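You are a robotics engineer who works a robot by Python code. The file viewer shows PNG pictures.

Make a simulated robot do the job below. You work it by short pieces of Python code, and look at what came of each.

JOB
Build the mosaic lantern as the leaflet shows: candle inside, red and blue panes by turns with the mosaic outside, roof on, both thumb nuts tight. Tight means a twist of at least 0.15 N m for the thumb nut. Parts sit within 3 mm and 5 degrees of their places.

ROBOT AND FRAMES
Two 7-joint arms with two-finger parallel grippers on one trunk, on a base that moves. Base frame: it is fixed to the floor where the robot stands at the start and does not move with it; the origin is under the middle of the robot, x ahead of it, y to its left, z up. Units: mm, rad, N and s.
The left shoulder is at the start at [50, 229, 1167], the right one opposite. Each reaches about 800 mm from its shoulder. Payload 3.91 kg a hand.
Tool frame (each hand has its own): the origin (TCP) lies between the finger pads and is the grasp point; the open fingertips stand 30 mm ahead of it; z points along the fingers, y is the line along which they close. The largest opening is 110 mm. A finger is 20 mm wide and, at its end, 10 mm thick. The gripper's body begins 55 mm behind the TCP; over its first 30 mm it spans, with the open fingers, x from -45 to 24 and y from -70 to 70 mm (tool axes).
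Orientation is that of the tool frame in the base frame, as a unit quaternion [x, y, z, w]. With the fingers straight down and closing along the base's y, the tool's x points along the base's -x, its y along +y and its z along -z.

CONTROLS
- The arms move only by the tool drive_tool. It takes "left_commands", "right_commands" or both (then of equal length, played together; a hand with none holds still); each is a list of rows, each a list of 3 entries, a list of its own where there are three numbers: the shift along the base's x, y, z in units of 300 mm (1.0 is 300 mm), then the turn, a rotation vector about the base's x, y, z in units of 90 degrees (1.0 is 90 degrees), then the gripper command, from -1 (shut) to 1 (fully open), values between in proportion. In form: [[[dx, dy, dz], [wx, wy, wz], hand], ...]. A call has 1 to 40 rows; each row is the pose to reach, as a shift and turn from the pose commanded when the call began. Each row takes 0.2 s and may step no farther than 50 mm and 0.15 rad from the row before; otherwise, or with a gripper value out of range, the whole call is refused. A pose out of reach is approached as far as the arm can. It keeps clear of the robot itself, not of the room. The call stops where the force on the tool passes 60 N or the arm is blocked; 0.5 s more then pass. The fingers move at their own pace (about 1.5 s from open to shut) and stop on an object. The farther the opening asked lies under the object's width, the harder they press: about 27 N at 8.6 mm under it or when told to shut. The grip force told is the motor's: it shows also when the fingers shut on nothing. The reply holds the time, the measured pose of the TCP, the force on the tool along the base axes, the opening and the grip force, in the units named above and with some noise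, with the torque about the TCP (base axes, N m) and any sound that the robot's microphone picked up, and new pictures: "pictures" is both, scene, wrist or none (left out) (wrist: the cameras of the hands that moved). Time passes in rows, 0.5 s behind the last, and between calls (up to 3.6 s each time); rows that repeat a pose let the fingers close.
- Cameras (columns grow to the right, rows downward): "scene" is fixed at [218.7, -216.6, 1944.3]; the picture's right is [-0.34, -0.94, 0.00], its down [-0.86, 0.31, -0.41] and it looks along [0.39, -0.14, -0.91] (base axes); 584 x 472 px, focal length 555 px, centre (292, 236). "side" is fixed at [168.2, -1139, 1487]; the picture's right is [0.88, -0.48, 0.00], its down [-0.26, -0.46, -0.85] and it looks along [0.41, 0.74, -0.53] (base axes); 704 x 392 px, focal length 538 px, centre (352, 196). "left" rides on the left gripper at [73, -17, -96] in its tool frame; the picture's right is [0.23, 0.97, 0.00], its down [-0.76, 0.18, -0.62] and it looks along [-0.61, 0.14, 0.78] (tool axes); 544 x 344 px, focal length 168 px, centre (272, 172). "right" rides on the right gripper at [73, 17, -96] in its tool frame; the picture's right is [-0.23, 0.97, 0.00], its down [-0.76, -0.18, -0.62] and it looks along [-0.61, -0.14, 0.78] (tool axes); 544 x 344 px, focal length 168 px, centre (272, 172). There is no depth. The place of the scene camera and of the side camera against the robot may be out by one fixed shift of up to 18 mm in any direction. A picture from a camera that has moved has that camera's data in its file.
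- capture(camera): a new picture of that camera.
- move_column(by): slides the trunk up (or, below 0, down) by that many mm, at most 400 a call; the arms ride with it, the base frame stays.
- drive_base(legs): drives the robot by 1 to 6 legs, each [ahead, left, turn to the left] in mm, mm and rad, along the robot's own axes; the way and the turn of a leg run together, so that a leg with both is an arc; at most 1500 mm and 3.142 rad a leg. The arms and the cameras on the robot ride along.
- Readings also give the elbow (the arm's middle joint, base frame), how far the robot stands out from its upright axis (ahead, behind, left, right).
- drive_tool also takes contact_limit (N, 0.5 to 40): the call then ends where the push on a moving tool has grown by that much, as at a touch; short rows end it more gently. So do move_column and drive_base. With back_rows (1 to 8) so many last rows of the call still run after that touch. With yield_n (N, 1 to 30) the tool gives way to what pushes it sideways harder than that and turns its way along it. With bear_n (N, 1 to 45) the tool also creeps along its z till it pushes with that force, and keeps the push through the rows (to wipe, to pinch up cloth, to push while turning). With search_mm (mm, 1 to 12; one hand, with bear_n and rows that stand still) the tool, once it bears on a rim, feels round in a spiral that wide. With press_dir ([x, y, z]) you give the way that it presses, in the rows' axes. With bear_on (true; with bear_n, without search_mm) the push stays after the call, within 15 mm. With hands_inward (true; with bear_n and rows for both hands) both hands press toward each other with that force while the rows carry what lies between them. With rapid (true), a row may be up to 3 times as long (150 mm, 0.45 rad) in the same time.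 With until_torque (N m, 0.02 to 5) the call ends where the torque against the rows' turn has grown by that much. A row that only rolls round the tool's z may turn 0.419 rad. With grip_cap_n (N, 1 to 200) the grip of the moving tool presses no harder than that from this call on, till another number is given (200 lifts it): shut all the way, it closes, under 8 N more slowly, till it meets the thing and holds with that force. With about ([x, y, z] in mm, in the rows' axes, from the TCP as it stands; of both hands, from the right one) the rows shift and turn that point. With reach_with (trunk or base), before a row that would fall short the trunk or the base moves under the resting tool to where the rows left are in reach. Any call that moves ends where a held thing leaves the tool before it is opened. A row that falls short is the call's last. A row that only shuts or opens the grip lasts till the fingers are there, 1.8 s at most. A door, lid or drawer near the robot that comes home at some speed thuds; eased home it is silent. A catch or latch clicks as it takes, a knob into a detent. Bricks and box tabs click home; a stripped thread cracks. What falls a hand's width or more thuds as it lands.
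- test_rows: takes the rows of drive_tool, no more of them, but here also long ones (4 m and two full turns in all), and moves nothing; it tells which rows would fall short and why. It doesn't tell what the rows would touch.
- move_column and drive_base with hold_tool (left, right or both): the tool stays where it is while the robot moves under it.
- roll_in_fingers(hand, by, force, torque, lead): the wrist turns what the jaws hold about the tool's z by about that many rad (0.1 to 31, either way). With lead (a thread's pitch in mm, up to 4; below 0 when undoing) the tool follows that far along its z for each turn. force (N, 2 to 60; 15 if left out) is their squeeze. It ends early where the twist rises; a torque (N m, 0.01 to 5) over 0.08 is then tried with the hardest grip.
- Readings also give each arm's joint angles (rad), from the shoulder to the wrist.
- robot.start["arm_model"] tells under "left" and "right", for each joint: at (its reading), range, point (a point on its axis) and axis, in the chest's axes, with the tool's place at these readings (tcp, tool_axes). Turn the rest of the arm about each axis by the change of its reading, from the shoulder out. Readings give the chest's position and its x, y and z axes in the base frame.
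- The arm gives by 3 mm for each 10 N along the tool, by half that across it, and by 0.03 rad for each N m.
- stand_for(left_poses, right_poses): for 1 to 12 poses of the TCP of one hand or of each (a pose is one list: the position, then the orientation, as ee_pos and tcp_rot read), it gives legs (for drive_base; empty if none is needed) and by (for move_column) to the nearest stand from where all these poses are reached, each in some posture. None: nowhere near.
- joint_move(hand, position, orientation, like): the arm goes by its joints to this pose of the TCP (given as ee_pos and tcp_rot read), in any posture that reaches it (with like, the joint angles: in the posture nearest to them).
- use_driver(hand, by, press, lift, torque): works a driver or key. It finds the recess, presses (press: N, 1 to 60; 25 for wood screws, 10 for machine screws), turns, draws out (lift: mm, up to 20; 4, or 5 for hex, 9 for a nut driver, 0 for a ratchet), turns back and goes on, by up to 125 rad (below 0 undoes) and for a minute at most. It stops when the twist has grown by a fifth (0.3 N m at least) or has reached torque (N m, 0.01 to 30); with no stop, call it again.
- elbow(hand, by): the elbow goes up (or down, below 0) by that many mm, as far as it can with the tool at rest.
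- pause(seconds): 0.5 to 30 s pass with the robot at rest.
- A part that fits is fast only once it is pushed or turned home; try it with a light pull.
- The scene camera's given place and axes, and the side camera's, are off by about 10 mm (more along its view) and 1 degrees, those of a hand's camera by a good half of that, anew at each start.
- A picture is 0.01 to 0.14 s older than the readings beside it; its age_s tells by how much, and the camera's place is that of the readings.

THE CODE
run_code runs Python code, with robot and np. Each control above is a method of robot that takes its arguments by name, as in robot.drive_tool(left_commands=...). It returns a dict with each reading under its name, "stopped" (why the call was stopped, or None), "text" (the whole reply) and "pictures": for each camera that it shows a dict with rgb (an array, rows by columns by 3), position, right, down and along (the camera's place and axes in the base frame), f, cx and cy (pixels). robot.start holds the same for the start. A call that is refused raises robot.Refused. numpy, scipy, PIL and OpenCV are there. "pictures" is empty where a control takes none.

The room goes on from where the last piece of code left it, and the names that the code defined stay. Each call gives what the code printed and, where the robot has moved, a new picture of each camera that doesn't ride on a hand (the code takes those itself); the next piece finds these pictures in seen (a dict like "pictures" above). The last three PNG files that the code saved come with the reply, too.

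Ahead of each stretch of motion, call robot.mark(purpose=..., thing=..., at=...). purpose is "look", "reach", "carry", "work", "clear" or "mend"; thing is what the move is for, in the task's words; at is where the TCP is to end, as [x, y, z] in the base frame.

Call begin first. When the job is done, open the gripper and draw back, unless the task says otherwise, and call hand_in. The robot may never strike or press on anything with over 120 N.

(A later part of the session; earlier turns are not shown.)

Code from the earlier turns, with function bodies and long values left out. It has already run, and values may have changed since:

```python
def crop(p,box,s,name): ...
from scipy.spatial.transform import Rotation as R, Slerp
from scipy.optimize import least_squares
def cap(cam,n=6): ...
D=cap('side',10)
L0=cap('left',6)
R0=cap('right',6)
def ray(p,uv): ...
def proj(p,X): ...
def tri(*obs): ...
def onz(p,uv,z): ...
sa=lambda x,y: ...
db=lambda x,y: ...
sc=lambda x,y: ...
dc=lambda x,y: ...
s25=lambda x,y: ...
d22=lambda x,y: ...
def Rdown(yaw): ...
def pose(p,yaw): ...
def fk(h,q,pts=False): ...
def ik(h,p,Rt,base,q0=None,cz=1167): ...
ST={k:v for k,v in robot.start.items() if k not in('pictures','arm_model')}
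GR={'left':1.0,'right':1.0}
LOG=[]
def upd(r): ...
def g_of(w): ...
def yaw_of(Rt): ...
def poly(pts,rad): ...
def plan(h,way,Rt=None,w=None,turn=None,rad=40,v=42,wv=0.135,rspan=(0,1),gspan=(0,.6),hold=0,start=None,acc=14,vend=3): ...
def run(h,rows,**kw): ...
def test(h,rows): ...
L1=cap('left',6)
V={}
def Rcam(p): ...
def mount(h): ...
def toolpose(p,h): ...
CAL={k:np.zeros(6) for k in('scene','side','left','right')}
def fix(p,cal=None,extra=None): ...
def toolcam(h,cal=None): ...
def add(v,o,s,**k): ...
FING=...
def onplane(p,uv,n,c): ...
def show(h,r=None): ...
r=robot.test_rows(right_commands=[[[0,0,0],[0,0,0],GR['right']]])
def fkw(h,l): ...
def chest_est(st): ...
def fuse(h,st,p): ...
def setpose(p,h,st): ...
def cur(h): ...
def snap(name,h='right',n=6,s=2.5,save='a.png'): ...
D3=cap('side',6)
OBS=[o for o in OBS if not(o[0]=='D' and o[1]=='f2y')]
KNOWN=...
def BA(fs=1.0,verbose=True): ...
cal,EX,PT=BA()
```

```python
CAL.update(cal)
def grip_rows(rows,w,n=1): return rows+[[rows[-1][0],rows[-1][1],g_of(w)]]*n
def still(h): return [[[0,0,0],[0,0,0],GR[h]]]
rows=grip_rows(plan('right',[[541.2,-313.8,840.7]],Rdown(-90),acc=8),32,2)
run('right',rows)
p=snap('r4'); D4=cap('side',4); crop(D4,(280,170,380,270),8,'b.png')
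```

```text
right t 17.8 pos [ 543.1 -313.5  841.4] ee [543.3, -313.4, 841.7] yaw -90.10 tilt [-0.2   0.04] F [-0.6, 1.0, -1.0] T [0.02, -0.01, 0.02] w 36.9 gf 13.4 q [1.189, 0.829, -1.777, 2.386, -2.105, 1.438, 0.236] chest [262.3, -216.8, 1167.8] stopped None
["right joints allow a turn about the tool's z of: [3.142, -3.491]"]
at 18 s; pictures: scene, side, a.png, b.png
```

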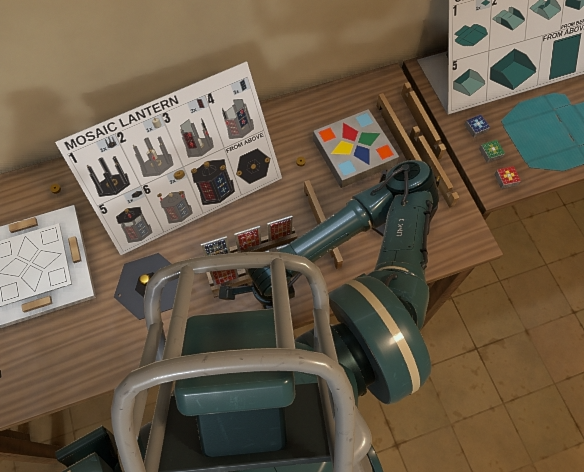

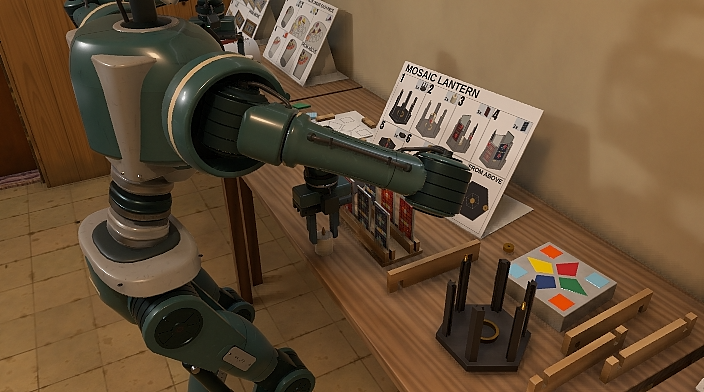

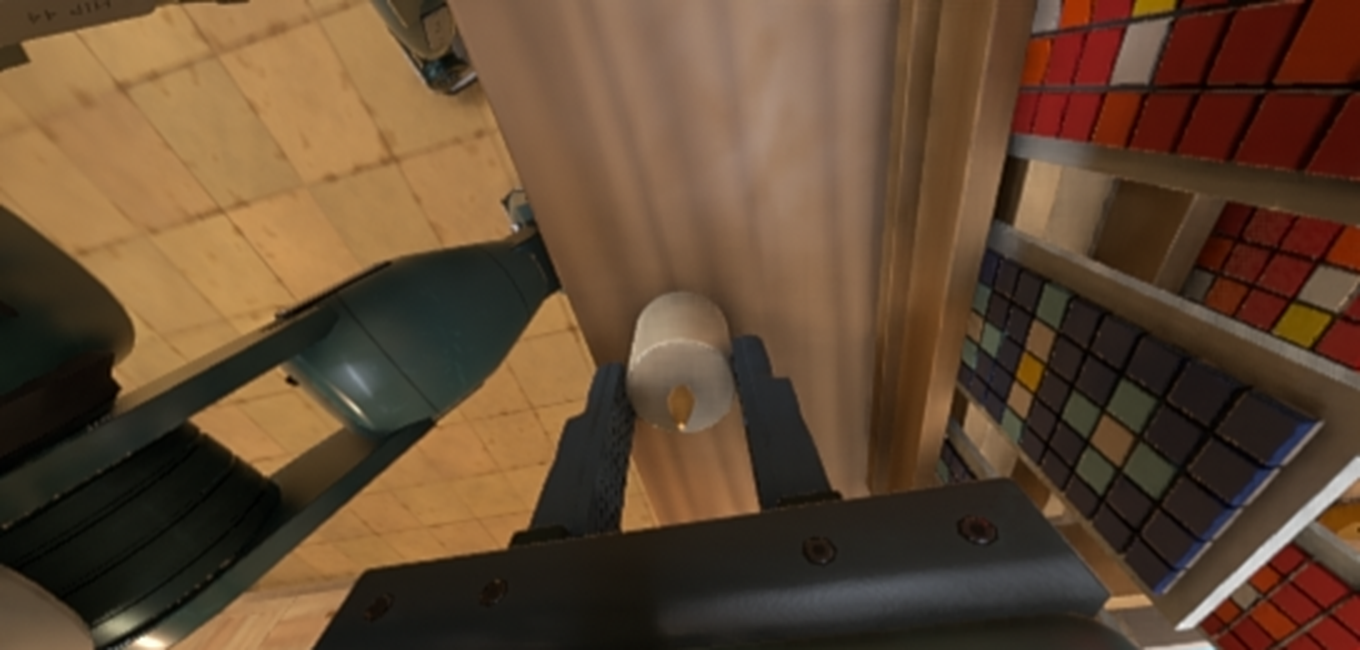

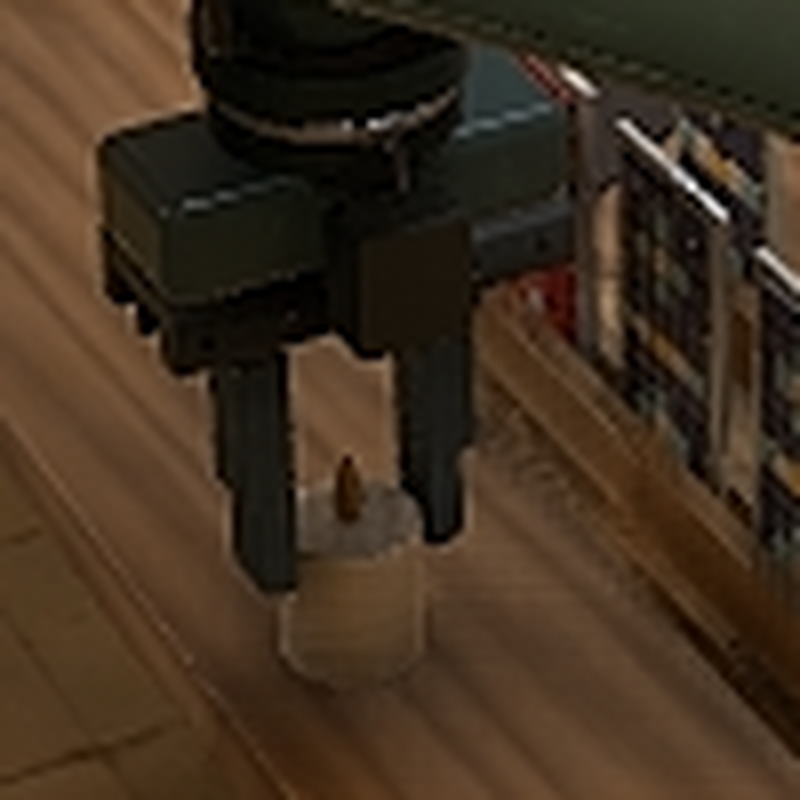

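```python
robot.mark(purpose='carry',thing='candle',at=[672,-674,855])
rows=plan('right',[[546,-322,885],[590,-480,1002],[672.3,-673.7,1002],[672.3,-673.7,975]],Rdown(-90),rad=[40,80,27],start=(np.array([542.5,-314,840.5]),Rdown(-90.05)))
test('right',rows)
run('right',rows)
p=snap('r5'); crop(p,(170,40,380,220),6,'b.png')
```

```text
14 right hand would fall short: row 4, 5, 6 (row 4: joint 4 at its end (1 is at the shoulder); short by 21.0 mm and 0.0 rad; another posture of the arm reaches the last pose; with reach_with the robot looks for a place from which the rows are in reach)
right t 19.0 pos [ 555.  -354.7  908.7] ee [554.7, -354.8, 908.5] yaw -90.13 tilt [-0.1   0.25] F [-0.8, 0.2, -0.7] T [-0.04, -0.03, 0.02] w 31.9 gf 0.0 q [1.333, 1.045, -1.651, 2.512, -1.871, 1.496, 0.096] chest [262.4, -216.6, 1167.8] stopped stopped in row 5 (right hand): the held thing left the tool; the commanded pose is now the measured one
['right hand out of reach, approached as far as the arm can: row 4 (row 4: joint 4 at its end (1 is at the shoulder); short by 26.0 mm and 0.0 rad)', "right joints allow a turn about the tool's z of: [2.967, -3.142]", 'stopped in row 5 (right hand): the held thing left the tool; the commanded pose is now the measured one']
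at 19 s; pictures: scene, side, a.png, b.png
```

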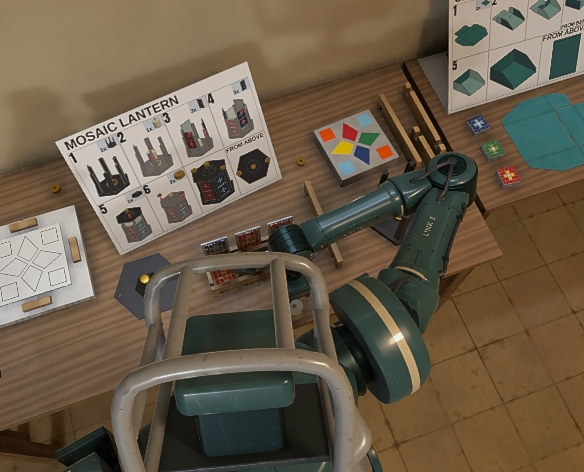

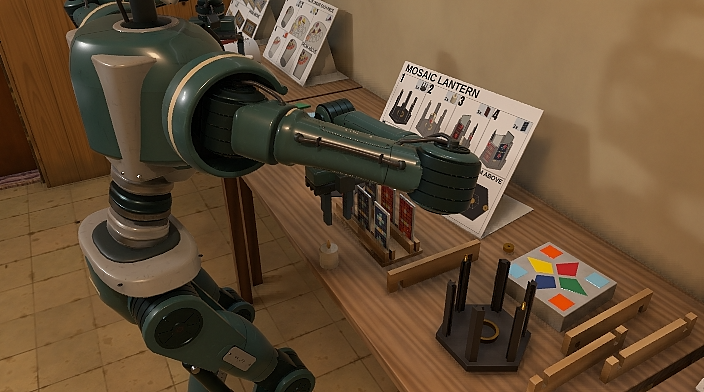

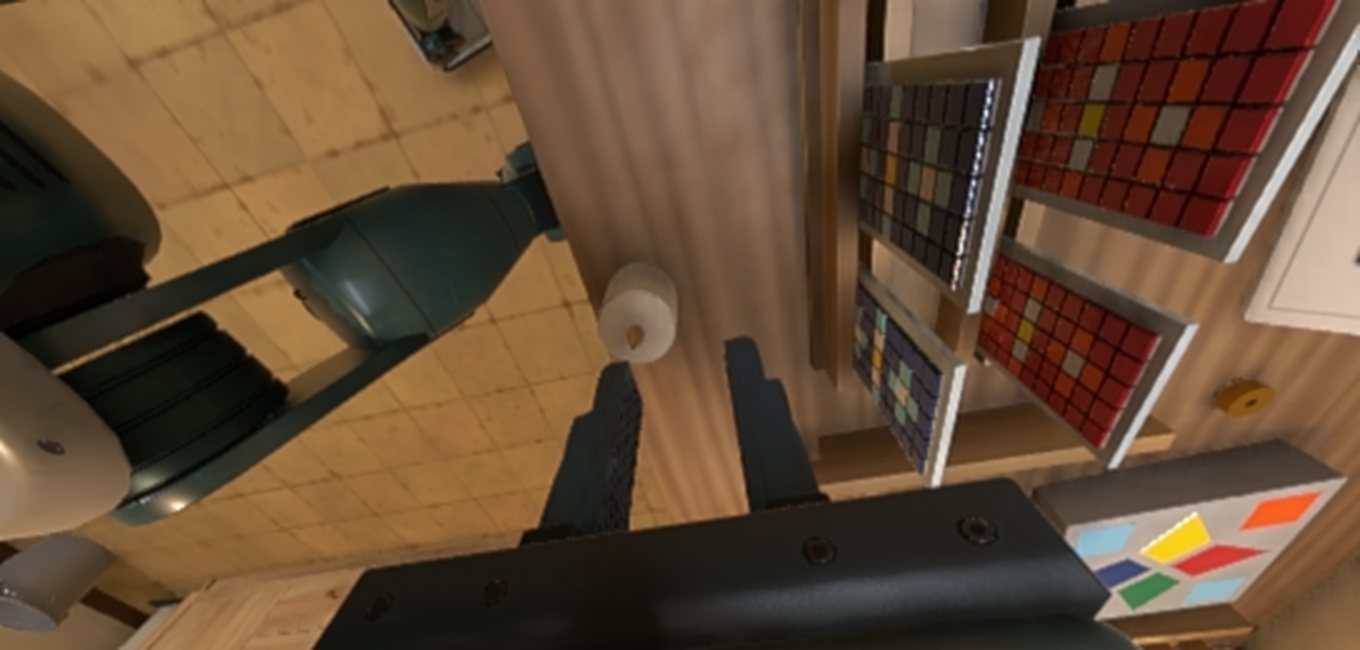

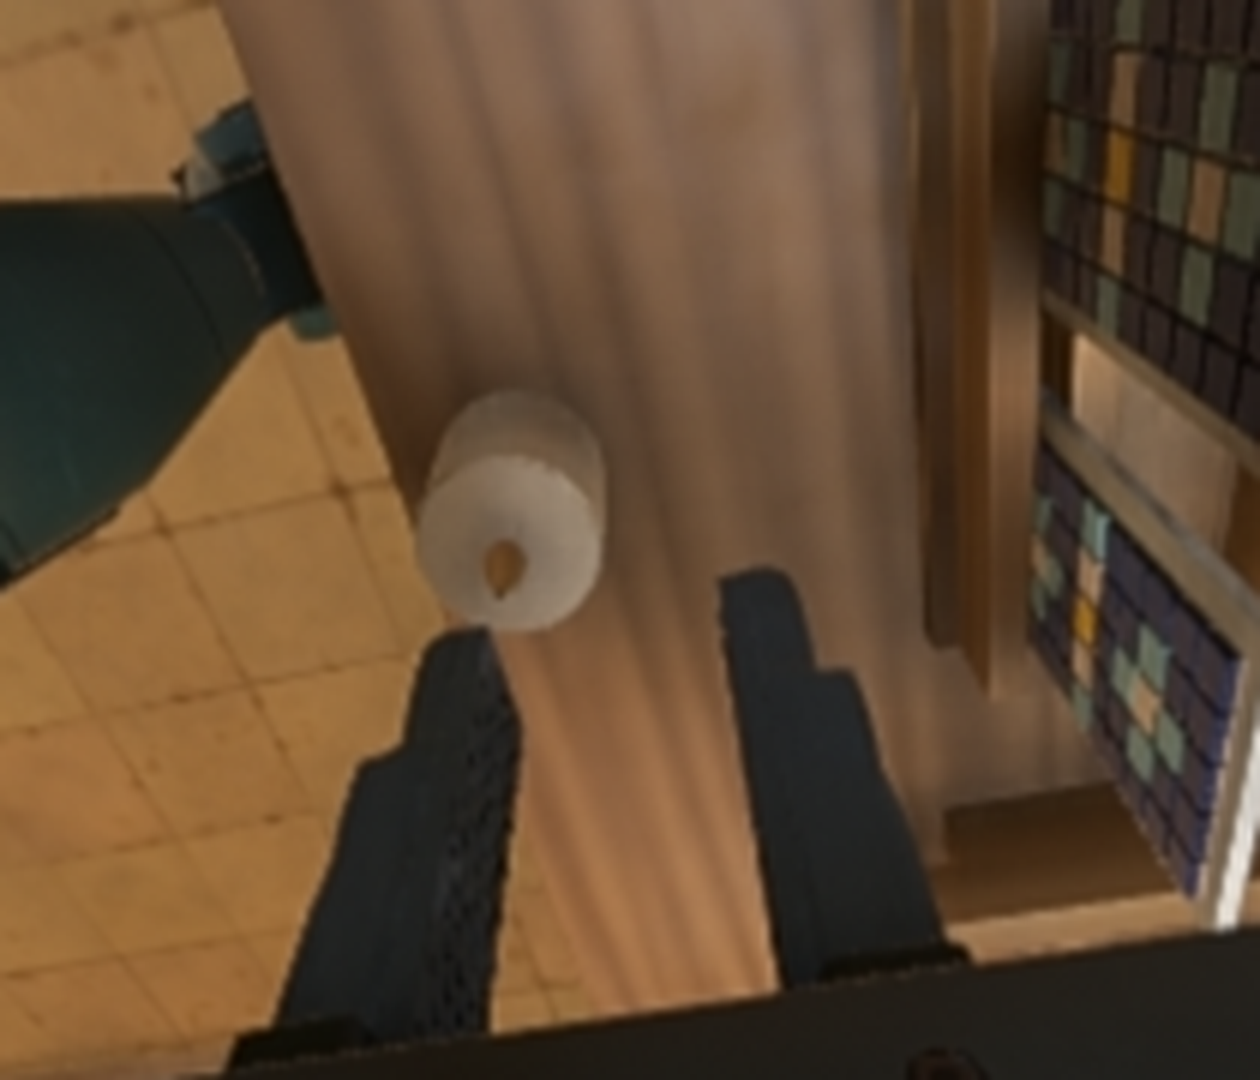

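```python
D5=cap('side',6); D5['hand']='side'; crop(D5,(300,220,360,280),12,'b.png')
c=onz(fix(V['r5']),(170+510/6,40+547/6),819); print(c, proj(fix(D),c))
def test(h,rows):
    t=robot.test_rows(**{h+'_commands':rows})['text']; ok=t.strip()=='every row is in reach'
    if not ok: print(len(rows),t)
    return ok
def go(h,rows,**kw):
    assert test(h,rows),'rows fall short'
    return run(h,rows,**kw)
rows=plan('right',[[c[0]+8,c[1],875],[c[0],c[1],852],[c[0],c[1],832]],Rdown(-90),w=76,rad=20,acc=6,v=20)
print(len(rows),test('right',rows))
crop(V['r4'],(235,105,315,195),12,'a.png'); crop(V['r5'],(330,0,544,250),4,'c.png')
```

```text
[ 532.0961648  -359.40613172  819.        ] [328.86004617 248.20264755]
7 True
at 19 s; pictures: scene, side, b.png, a.png, c.png
```

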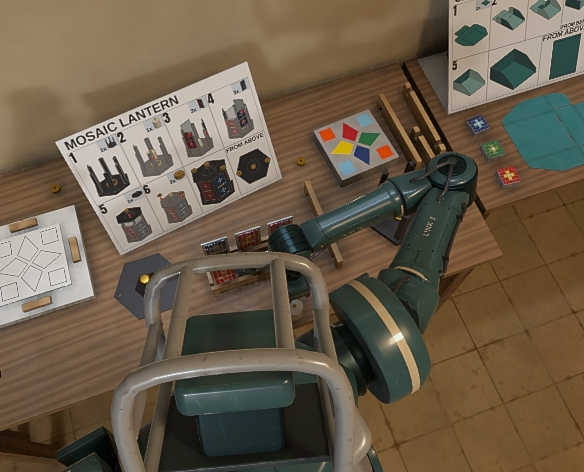

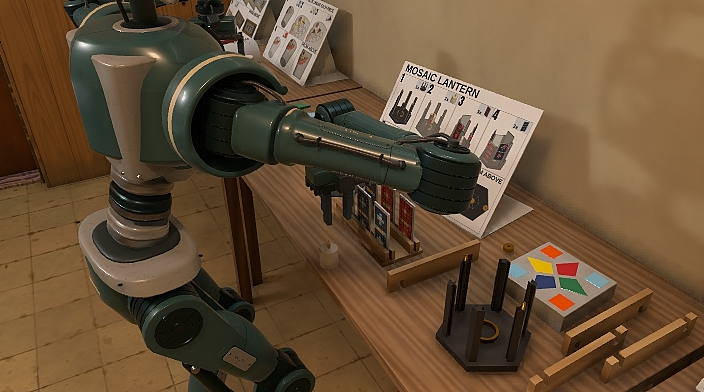

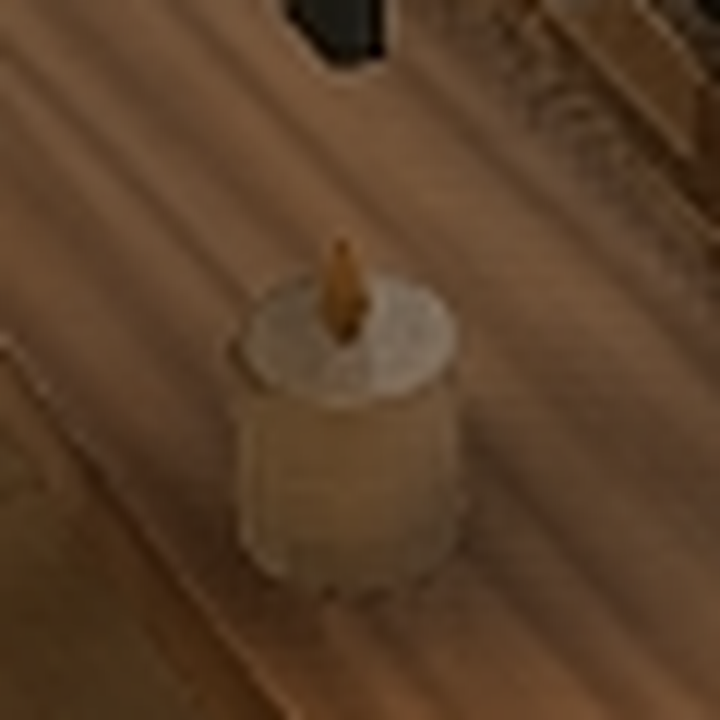

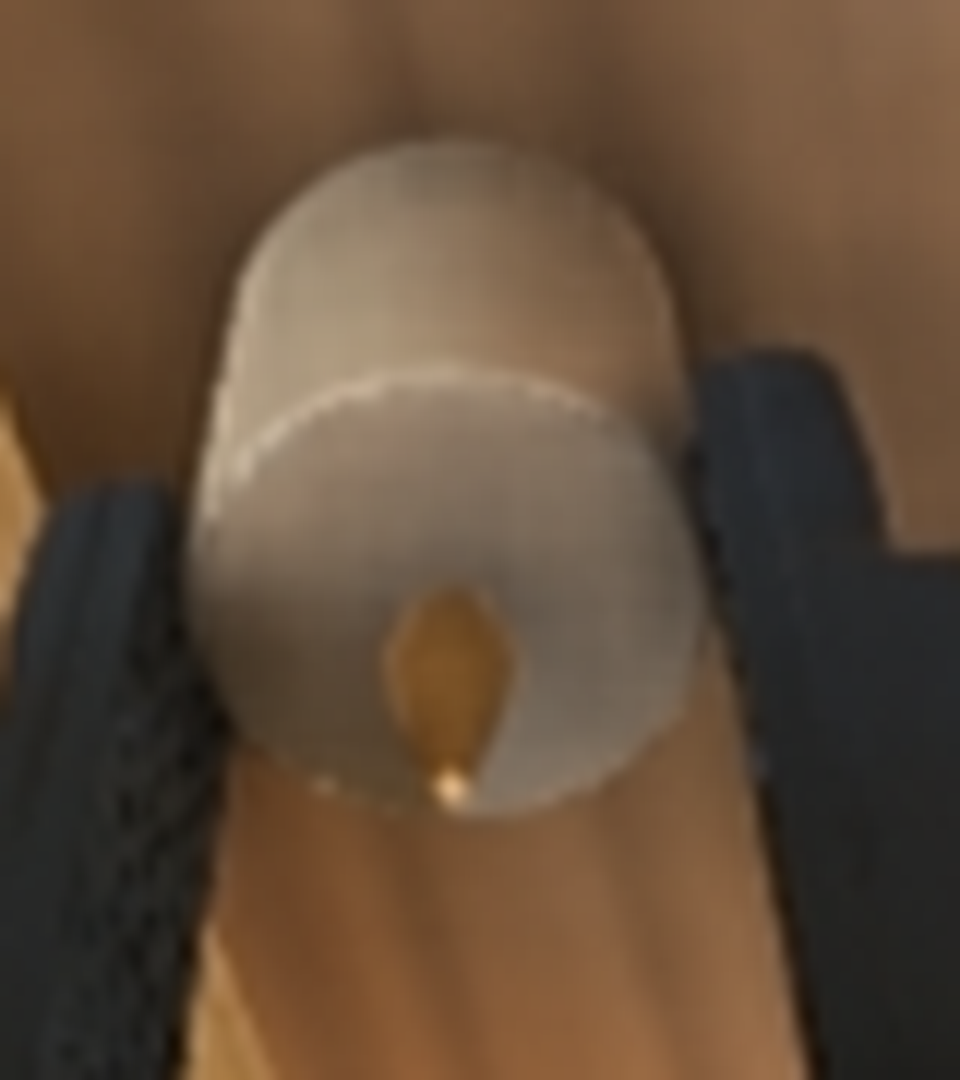

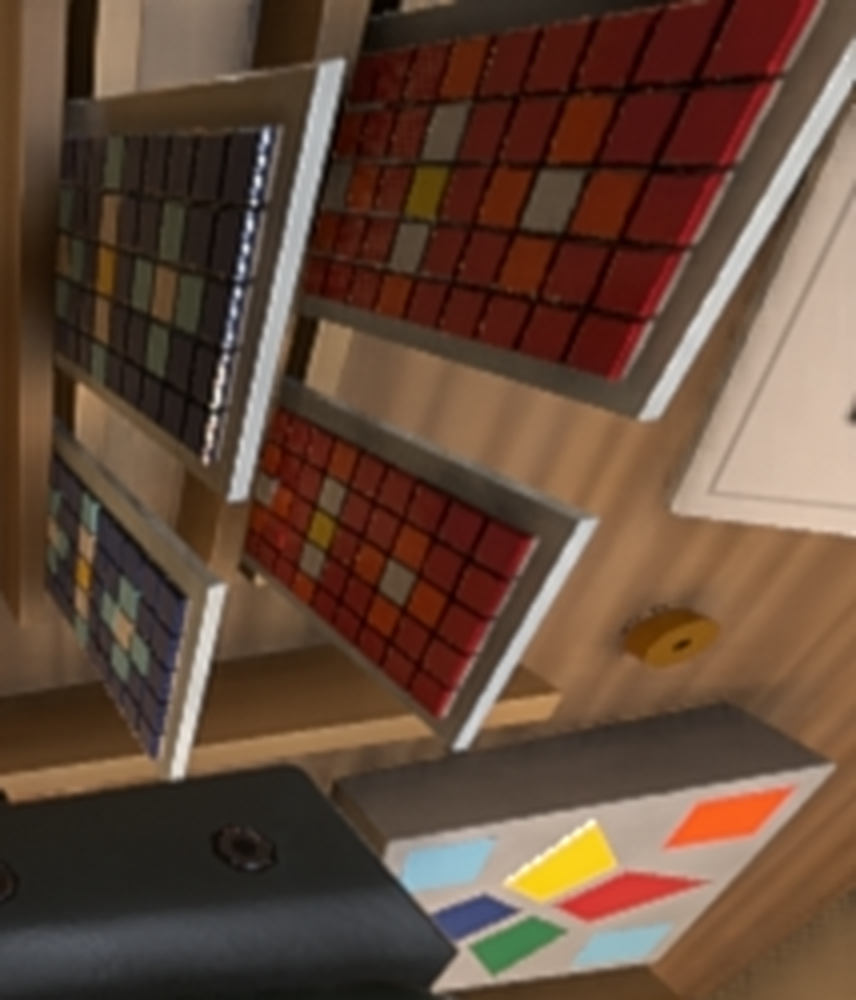

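```python
add('r5',(330,0),4,f2L=(333,60),f2R=(237,500),f3L=(218,585),f3R=(177,778),b2R=(650,418),b3L=(590,519),b3R=(461,748),nutR=(682,645),orange=(731,816),lblue=(447,865),leafBR=(672,511),tileFL=(833,767),f2y=(106,268),f3y=(85,575))
robot.mark(purpose='mend',thing='candle',at=[532,-359,831.5])
rows=plan('right',[[c[0]+8,c[1],875],[c[0],c[1],855],[c[0],c[1],831]],Rdown(-90),w=72,rad=20,acc=6,v=18)
go('right',grip_rows(rows,29,2))
p=snap('r6'); crop(p,(235,105,315,205),10,'b.png')
rows=plan('right',[[533,-356,855],[570,-325,915],[625,-380,1000],[672.3,-673.7,1000],[672.3,-673.7,972]],Rdown(-120),rad=[15,50,70,27],rspan=(.25,.95),acc=8,v=36)
print(len(rows),test('right',rows))
```

```text
right t 22.1 pos [ 532.9 -359.3  830.1] ee [532.9, -359.0, 829.6] yaw -90.11 tilt [-0.08  0.25] F [0.7, 0.1, 0.1] T [-0.03, -0.01, -0.01] w 36.2 gf 21.2 q [1.121, 1.025, -1.794, 2.456, -2.199, 1.384, 0.133] chest [262.2, -216.8, 1167.8] stopped None
["right joints allow a turn about the tool's z of: [2.967, -3.491]"]
19 True
at 22 s; pictures: scene, side, a.png, b.png
```

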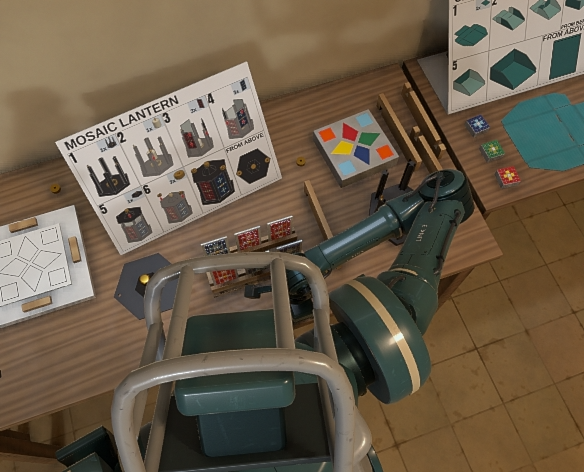

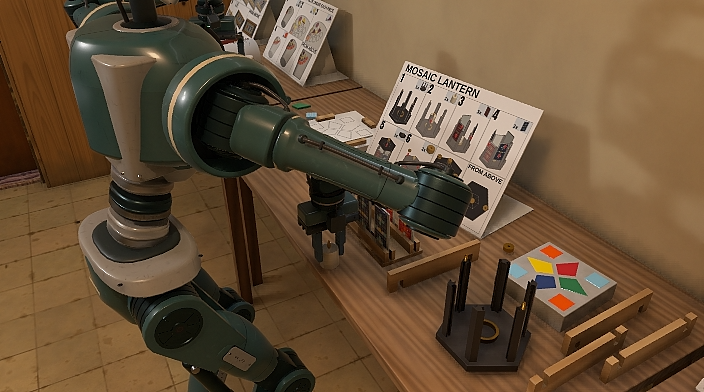

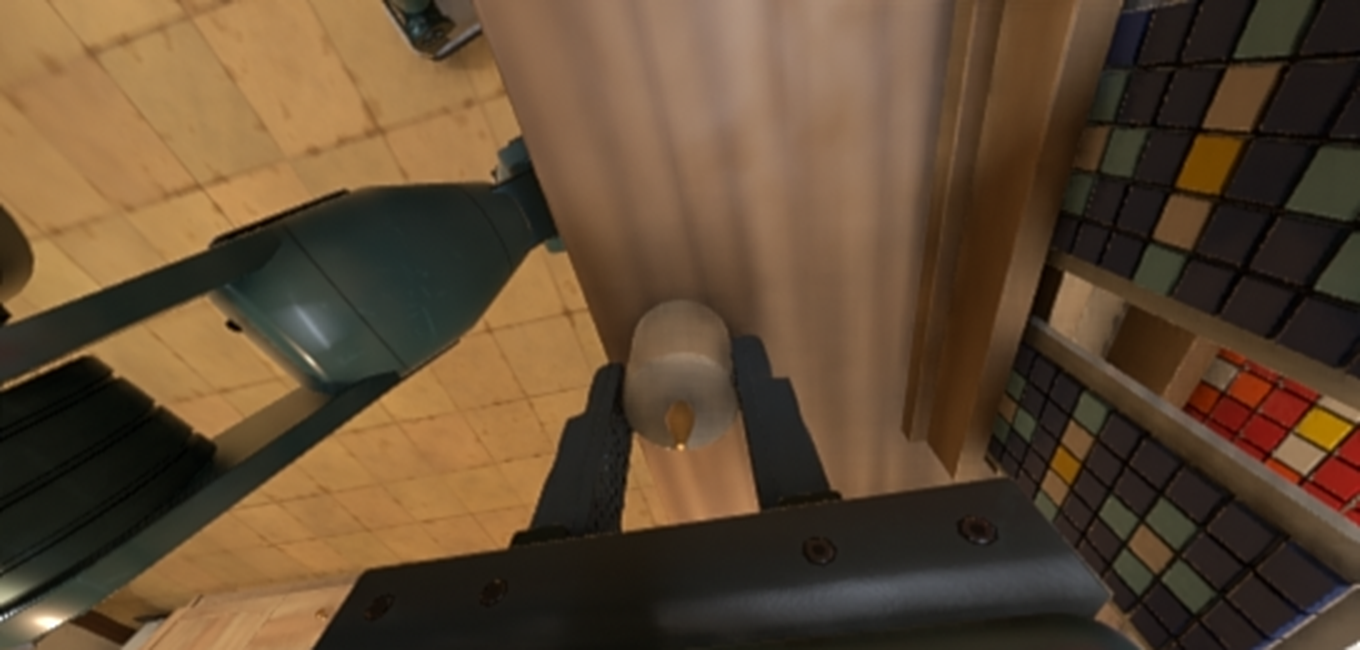

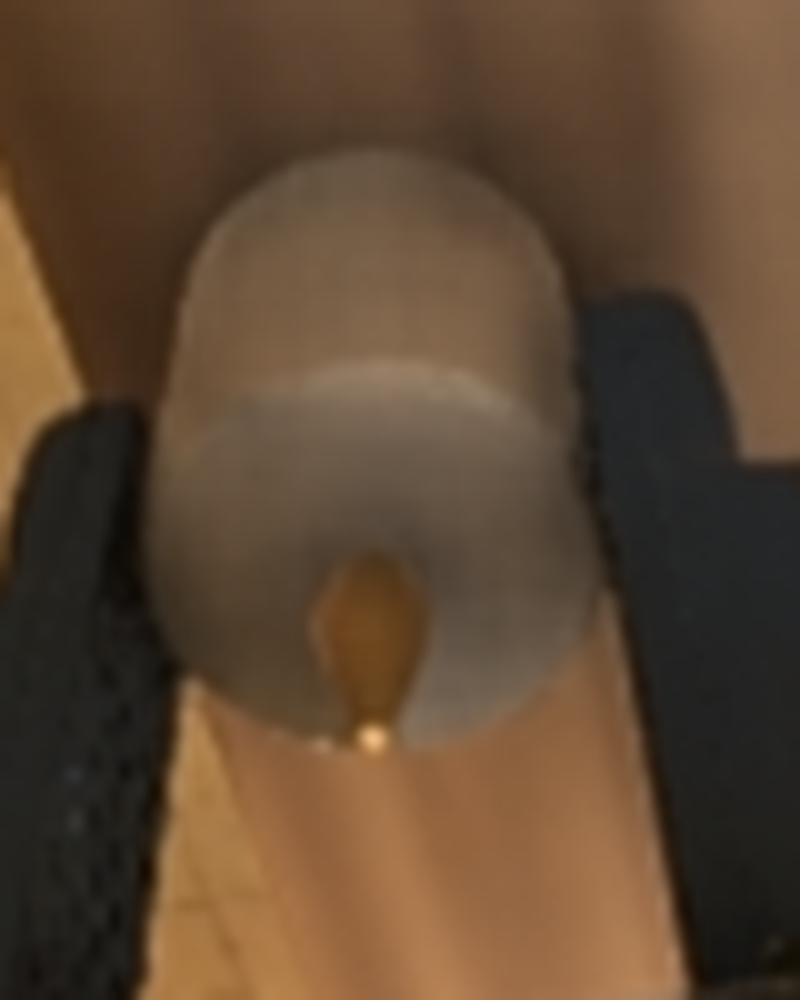

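```python
robot.mark(purpose='carry',thing='candle',at=[672,-674,843])
go('right',rows)
p=snap('r7'); crop(p,(170,40,380,220),6,'b.png')
```

```text
right t 26.4 pos [ 672.2 -673.7  973. ] ee [672.5, -673.9, 972.7] yaw -119.78 tilt [ 0.01 -0.14] F [0.7, -0.7, 0.0] T [0.03, 0.01, 0.0] w 36.2 gf 21.1 q [1.478, 1.738, -1.506, 1.848, -1.566, 1.539, -0.756] chest [262.2, -216.8, 1167.9] stopped None
["right joints allow a turn about the tool's z of: [3.665, -2.094]"]
at 26 s; pictures: scene, side, a.png, b.png
```

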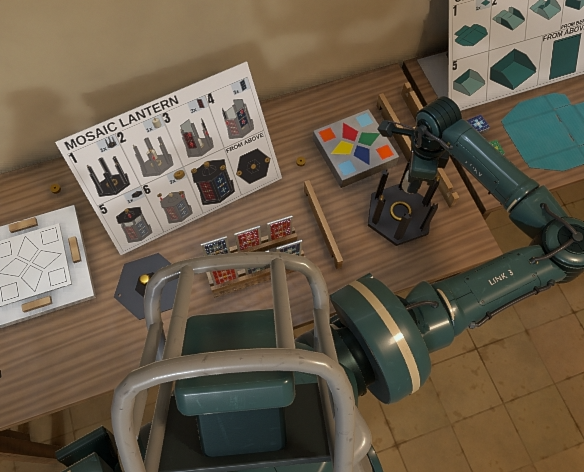

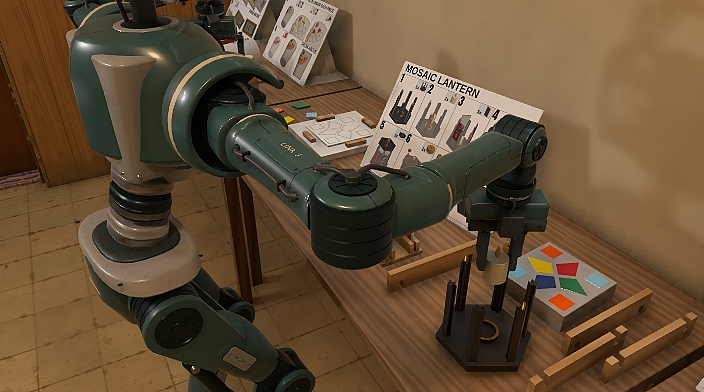

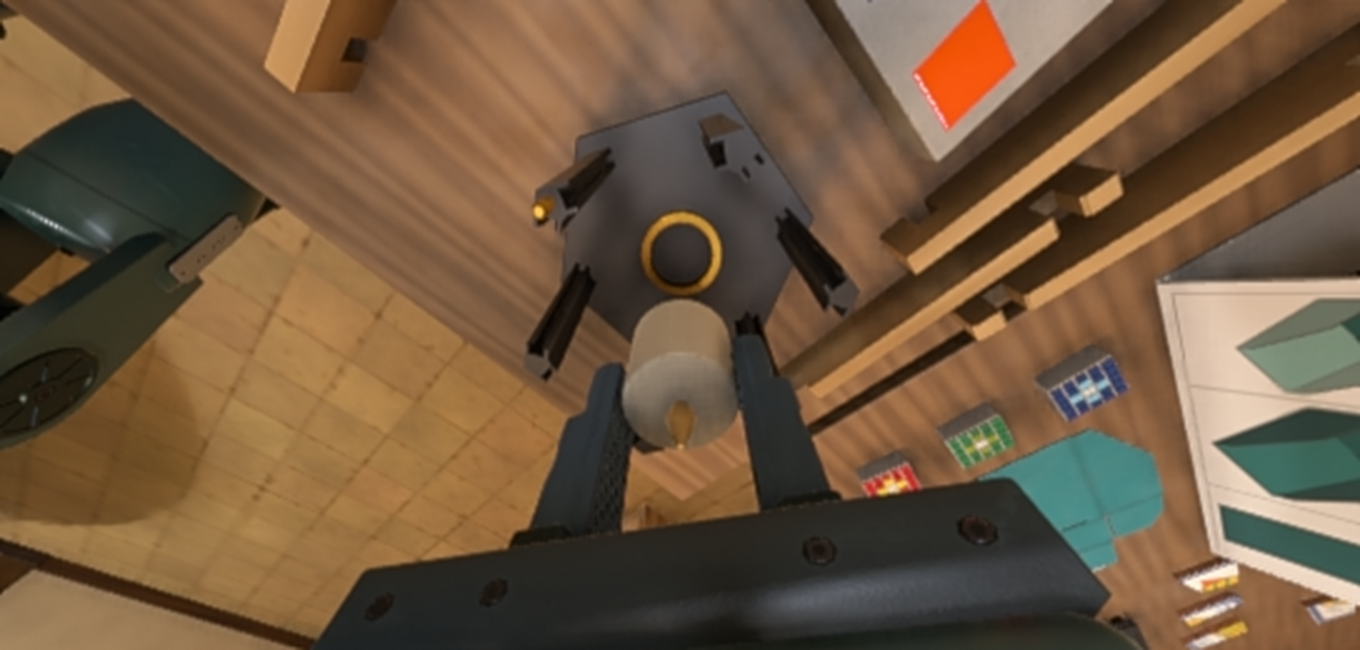

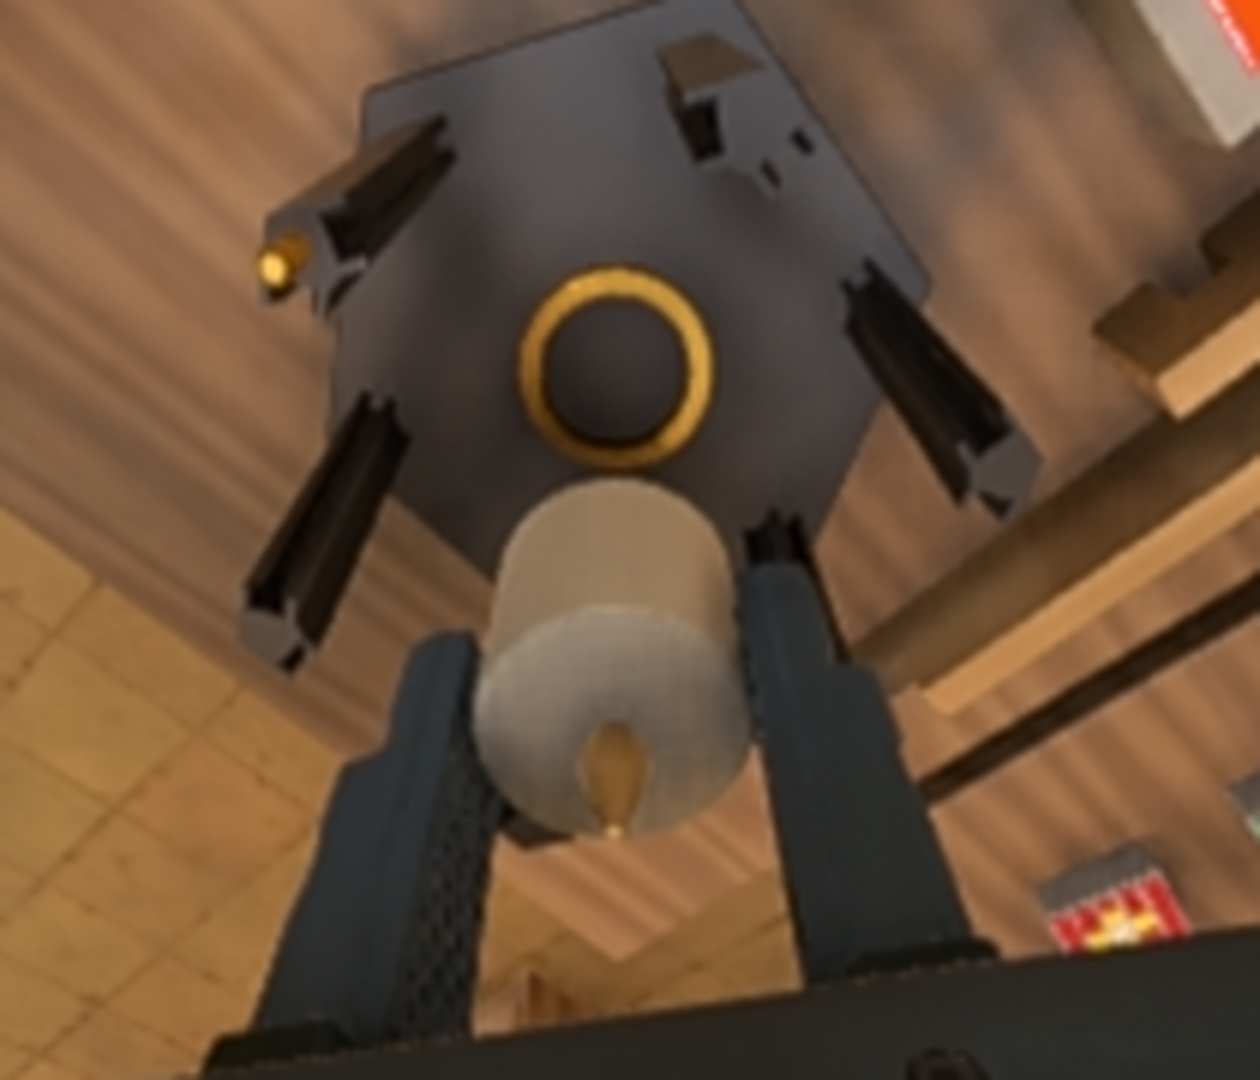

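```python
add('r7',(170,40),6,ring=(617,368),studA=(274,268),cL=(367,95),cFR=(929,290))
add('r7',(0,0),2.5,orange2=(966,65),barT=(264,68),cFL=(726,93))
add('S',(340,130),8,ring=(487,645),cL=(224,755),cFL=(250,512))
add('D',(425,245),8,ring=(484,677),cFR=(848,707))
cal,EX,PT=BA()
def bright(p,g=0.6): return (255*np.clip(p['rgbf']/255,0,1)**g).astype(np.uint8)
crop(bright(V['r7']),(200,30,350,160),9,'a.png')
```

```text
scene [ 10.7  -1.  -15.7] [ 0.04  0.46 -0.71] +- [3.9 3.8 1.9] [0.19 0.18 0.13]
side [-2.8 -2.4 -9.6] [-0.53 -0.47  0.21] +- [3.5 4.1 2.1] [0.21 0.18 0.12]
left [-4.   2.7  6.8] [ 0.43 -0.19 -0.58] +- [0.6 0.7 0.9] [0.18 0.12 0.12]
right [-0.2 -1.3 -3.2] [-0.33  0.01 -0.26] +- [0.4 0.5 0.7] [0.14 0.09 0.09]
D rms 0.20 [] 
L0 rms 0.38 [] [-0.08 -0.15 -0.01 -0.23  0.16  0.07]
S rms 0.29 [] 
r1 rms 0.34 [] [ 0.1   0.11 -0.06  0.5  -0.08  0.54]
r2 rms 0.40 [('f3R', 1.1), ('nutR', 1.3)] [-0.2   0.21 -0.04 -0.15 -0.04 -0.23]
r3 rms 0.20 [] [ 0.16 -0.04  0.2  -0.05 -0.23 -0.42]
r5 rms 0.29 [('f3R', 1.0)] [ 0.27 -0.01  0.06  0.17  0.02  0.32]
r7 rms 0.16 [] [-0.1  -0.08 -0.07 -0.33  0.26 -0.09]
b1R [ 700.3 -268.9  896.7] [3.3 1.1 7.4]
b2L [ 699.3 -285.6  898.7] [2.2 1.1 4.9]
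b2R [ 699.4 -341.9  897.8] [0.6 0.6 0.8]
b3L [ 699.7 -359.6  897.1] [0.6 0.6 0.8]
b3R [ 700.  -415.4  896.6] [0.6 0.7 0.8]
barB [ 595.3 -482.6  780.8] [0.9 1.5 1.6]
barT [ 593.7 -484.5  823.5] [0.6 0.7 0.8]
cFL [ 741.9 -633.1  789.6] [0.8 0.8 2.6]
cFR [ 741.8 -714.5  796.1] [0.8 0.8 1.5]
cL [ 669.5 -593.4  791.3] [0.7 0.7 1.7]
cNL [ 601.  -634.5  794.4] [1.  0.9 1.5]
cNR [ 601.6 -716.5  796.8] [1.  0.9 1.6]
candle [ 541.3 -314.   818.8] [0.5 0.6 0.8]
f1L [ 640.3 -212.6  897.3] [0.9 0.9 1.3]
f1R [ 640.3 -268.9  897.4] [0.6 0.5 0.8]
f1y [ 635.2 -239.8  845.3] [1.2 0.8 1.4]
f2L [ 639.9 -286.   897.4] [0.5 0.5 0.7]
f2R [ 639.4 -341.5  898.1] [0.5 0.5 0.7]
f2y [ 636.  -313.3  844.1] [0.6 0.6 1. ]
f3L [ 639.4 -358.8  897.6] [0.5 0.6 0.8]
f3R [ 640.1 -413.8  896.6] [0.5 0.7 0.8]
f3y [ 636.5 -387.3  843.3] [0.6 0.6 0.8]
knob [697.5 -75.1 822.6] [1.3 0.9 1.8]
lblue [ 815.1 -595.9  817.4] [0.9 0.9 1.2]
leafBL [790.3 -33.2 781. ] [1.8 1.3 2.4]
leafBR [ 858.  -446.1  783.3] [1.1 0.9 1.3]
leafTL [ 939.7   -4.9 1037.3] [2.  1.3 2.3]
leafTR [1007.2 -420.4 1041.1] [1.4 1.3 1.6]
nutR [ 884.1 -504.8  790.4] [1.1 0.9 1.3]
orange [ 919.3 -585.1  816.7] [1.1 1.  1.3]
orange2 [ 826.3 -697.8  817.8] [1.  0.8 1.6]
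ring [ 673.4 -674.5  803.3] [0.8 0.8 1.3]
roofFL [766.6 -35.  778.6] [1.7 1.1 2.2]
roofFR [ 766.6 -114.1  779.8] [2.3 0.9 3.6]
roofL [696.5   3.8 780.3] [1.7 1.1 2.2]
roofNL [626.7 -37.1 779.6] [1.3 1.  1.9]
roofNR [ 629.  -115.6  777.3] [1.2 0.8 1.6]
roofR [ 696.9 -155.1  779.7] [2.  0.9 3.5]
studA [ 670.6 -607.5  919.9] [0.6 0.6 1. ]
studB [ 673.1 -741.   921.9] [1.1 1.  1.4]
tileFL [ 939.5 -558.6  816.5] [1.2 1.  1.4]
right [[-0.7, -0.5], [-0.9, 1.1], [0.2, -0.5], [0.5, 0.6], [-1.3, -0.2], [0.1, -0.8], [0.9, 1.3]]
left [[0.6, -0.6], [0.4, 0.7], [-0.1, -0.4], [-0.5, 1.4]]
[[0.4, -0.2], [-0.1, -0.2]]
at 26 s; pictures: a.png
```

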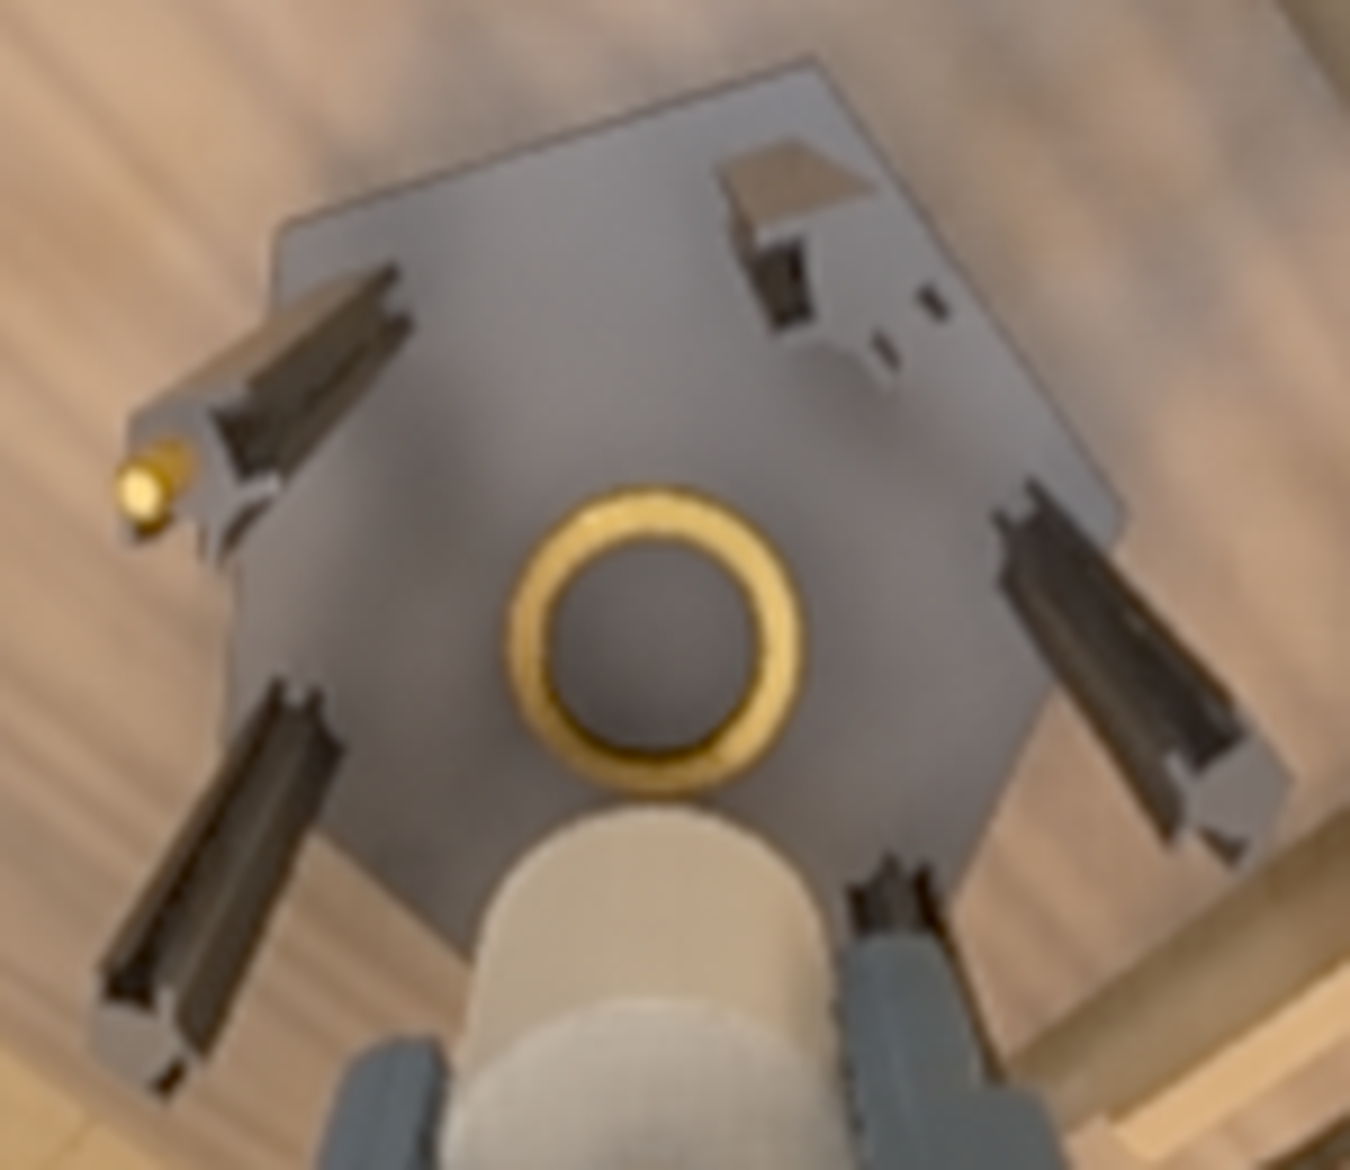

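```python
CAL.update(cal)
go('right',plan('right',[[672.5,-674.3,895]],Rdown(-119.5),acc=8,v=25))
p=snap('r8'); crop(bright(p),(120,10,450,250),4,'b.png')
D8=cap('side',4); crop(D8,(430,210,560,380),6,'c.png')
```

```text
right t 27.9 pos [ 671.  -675.4  895.2] ee [670.2, -675.4, 895.3] yaw -119.92 tilt [-0.03 -0.14] F [-0.2, 0.0, -0.1] T [-0.01, 0.02, 0.02] w 36.2 gf 21.1 q [1.344, 1.698, -1.635, 1.806, -1.613, 1.283, -0.75] chest [262.3, -216.8, 1167.9] stopped None
["right joints allow a turn about the tool's z of: [3.665, -2.094]"]
at 28 s; pictures: scene, side, a.png, b.png, c.png
```

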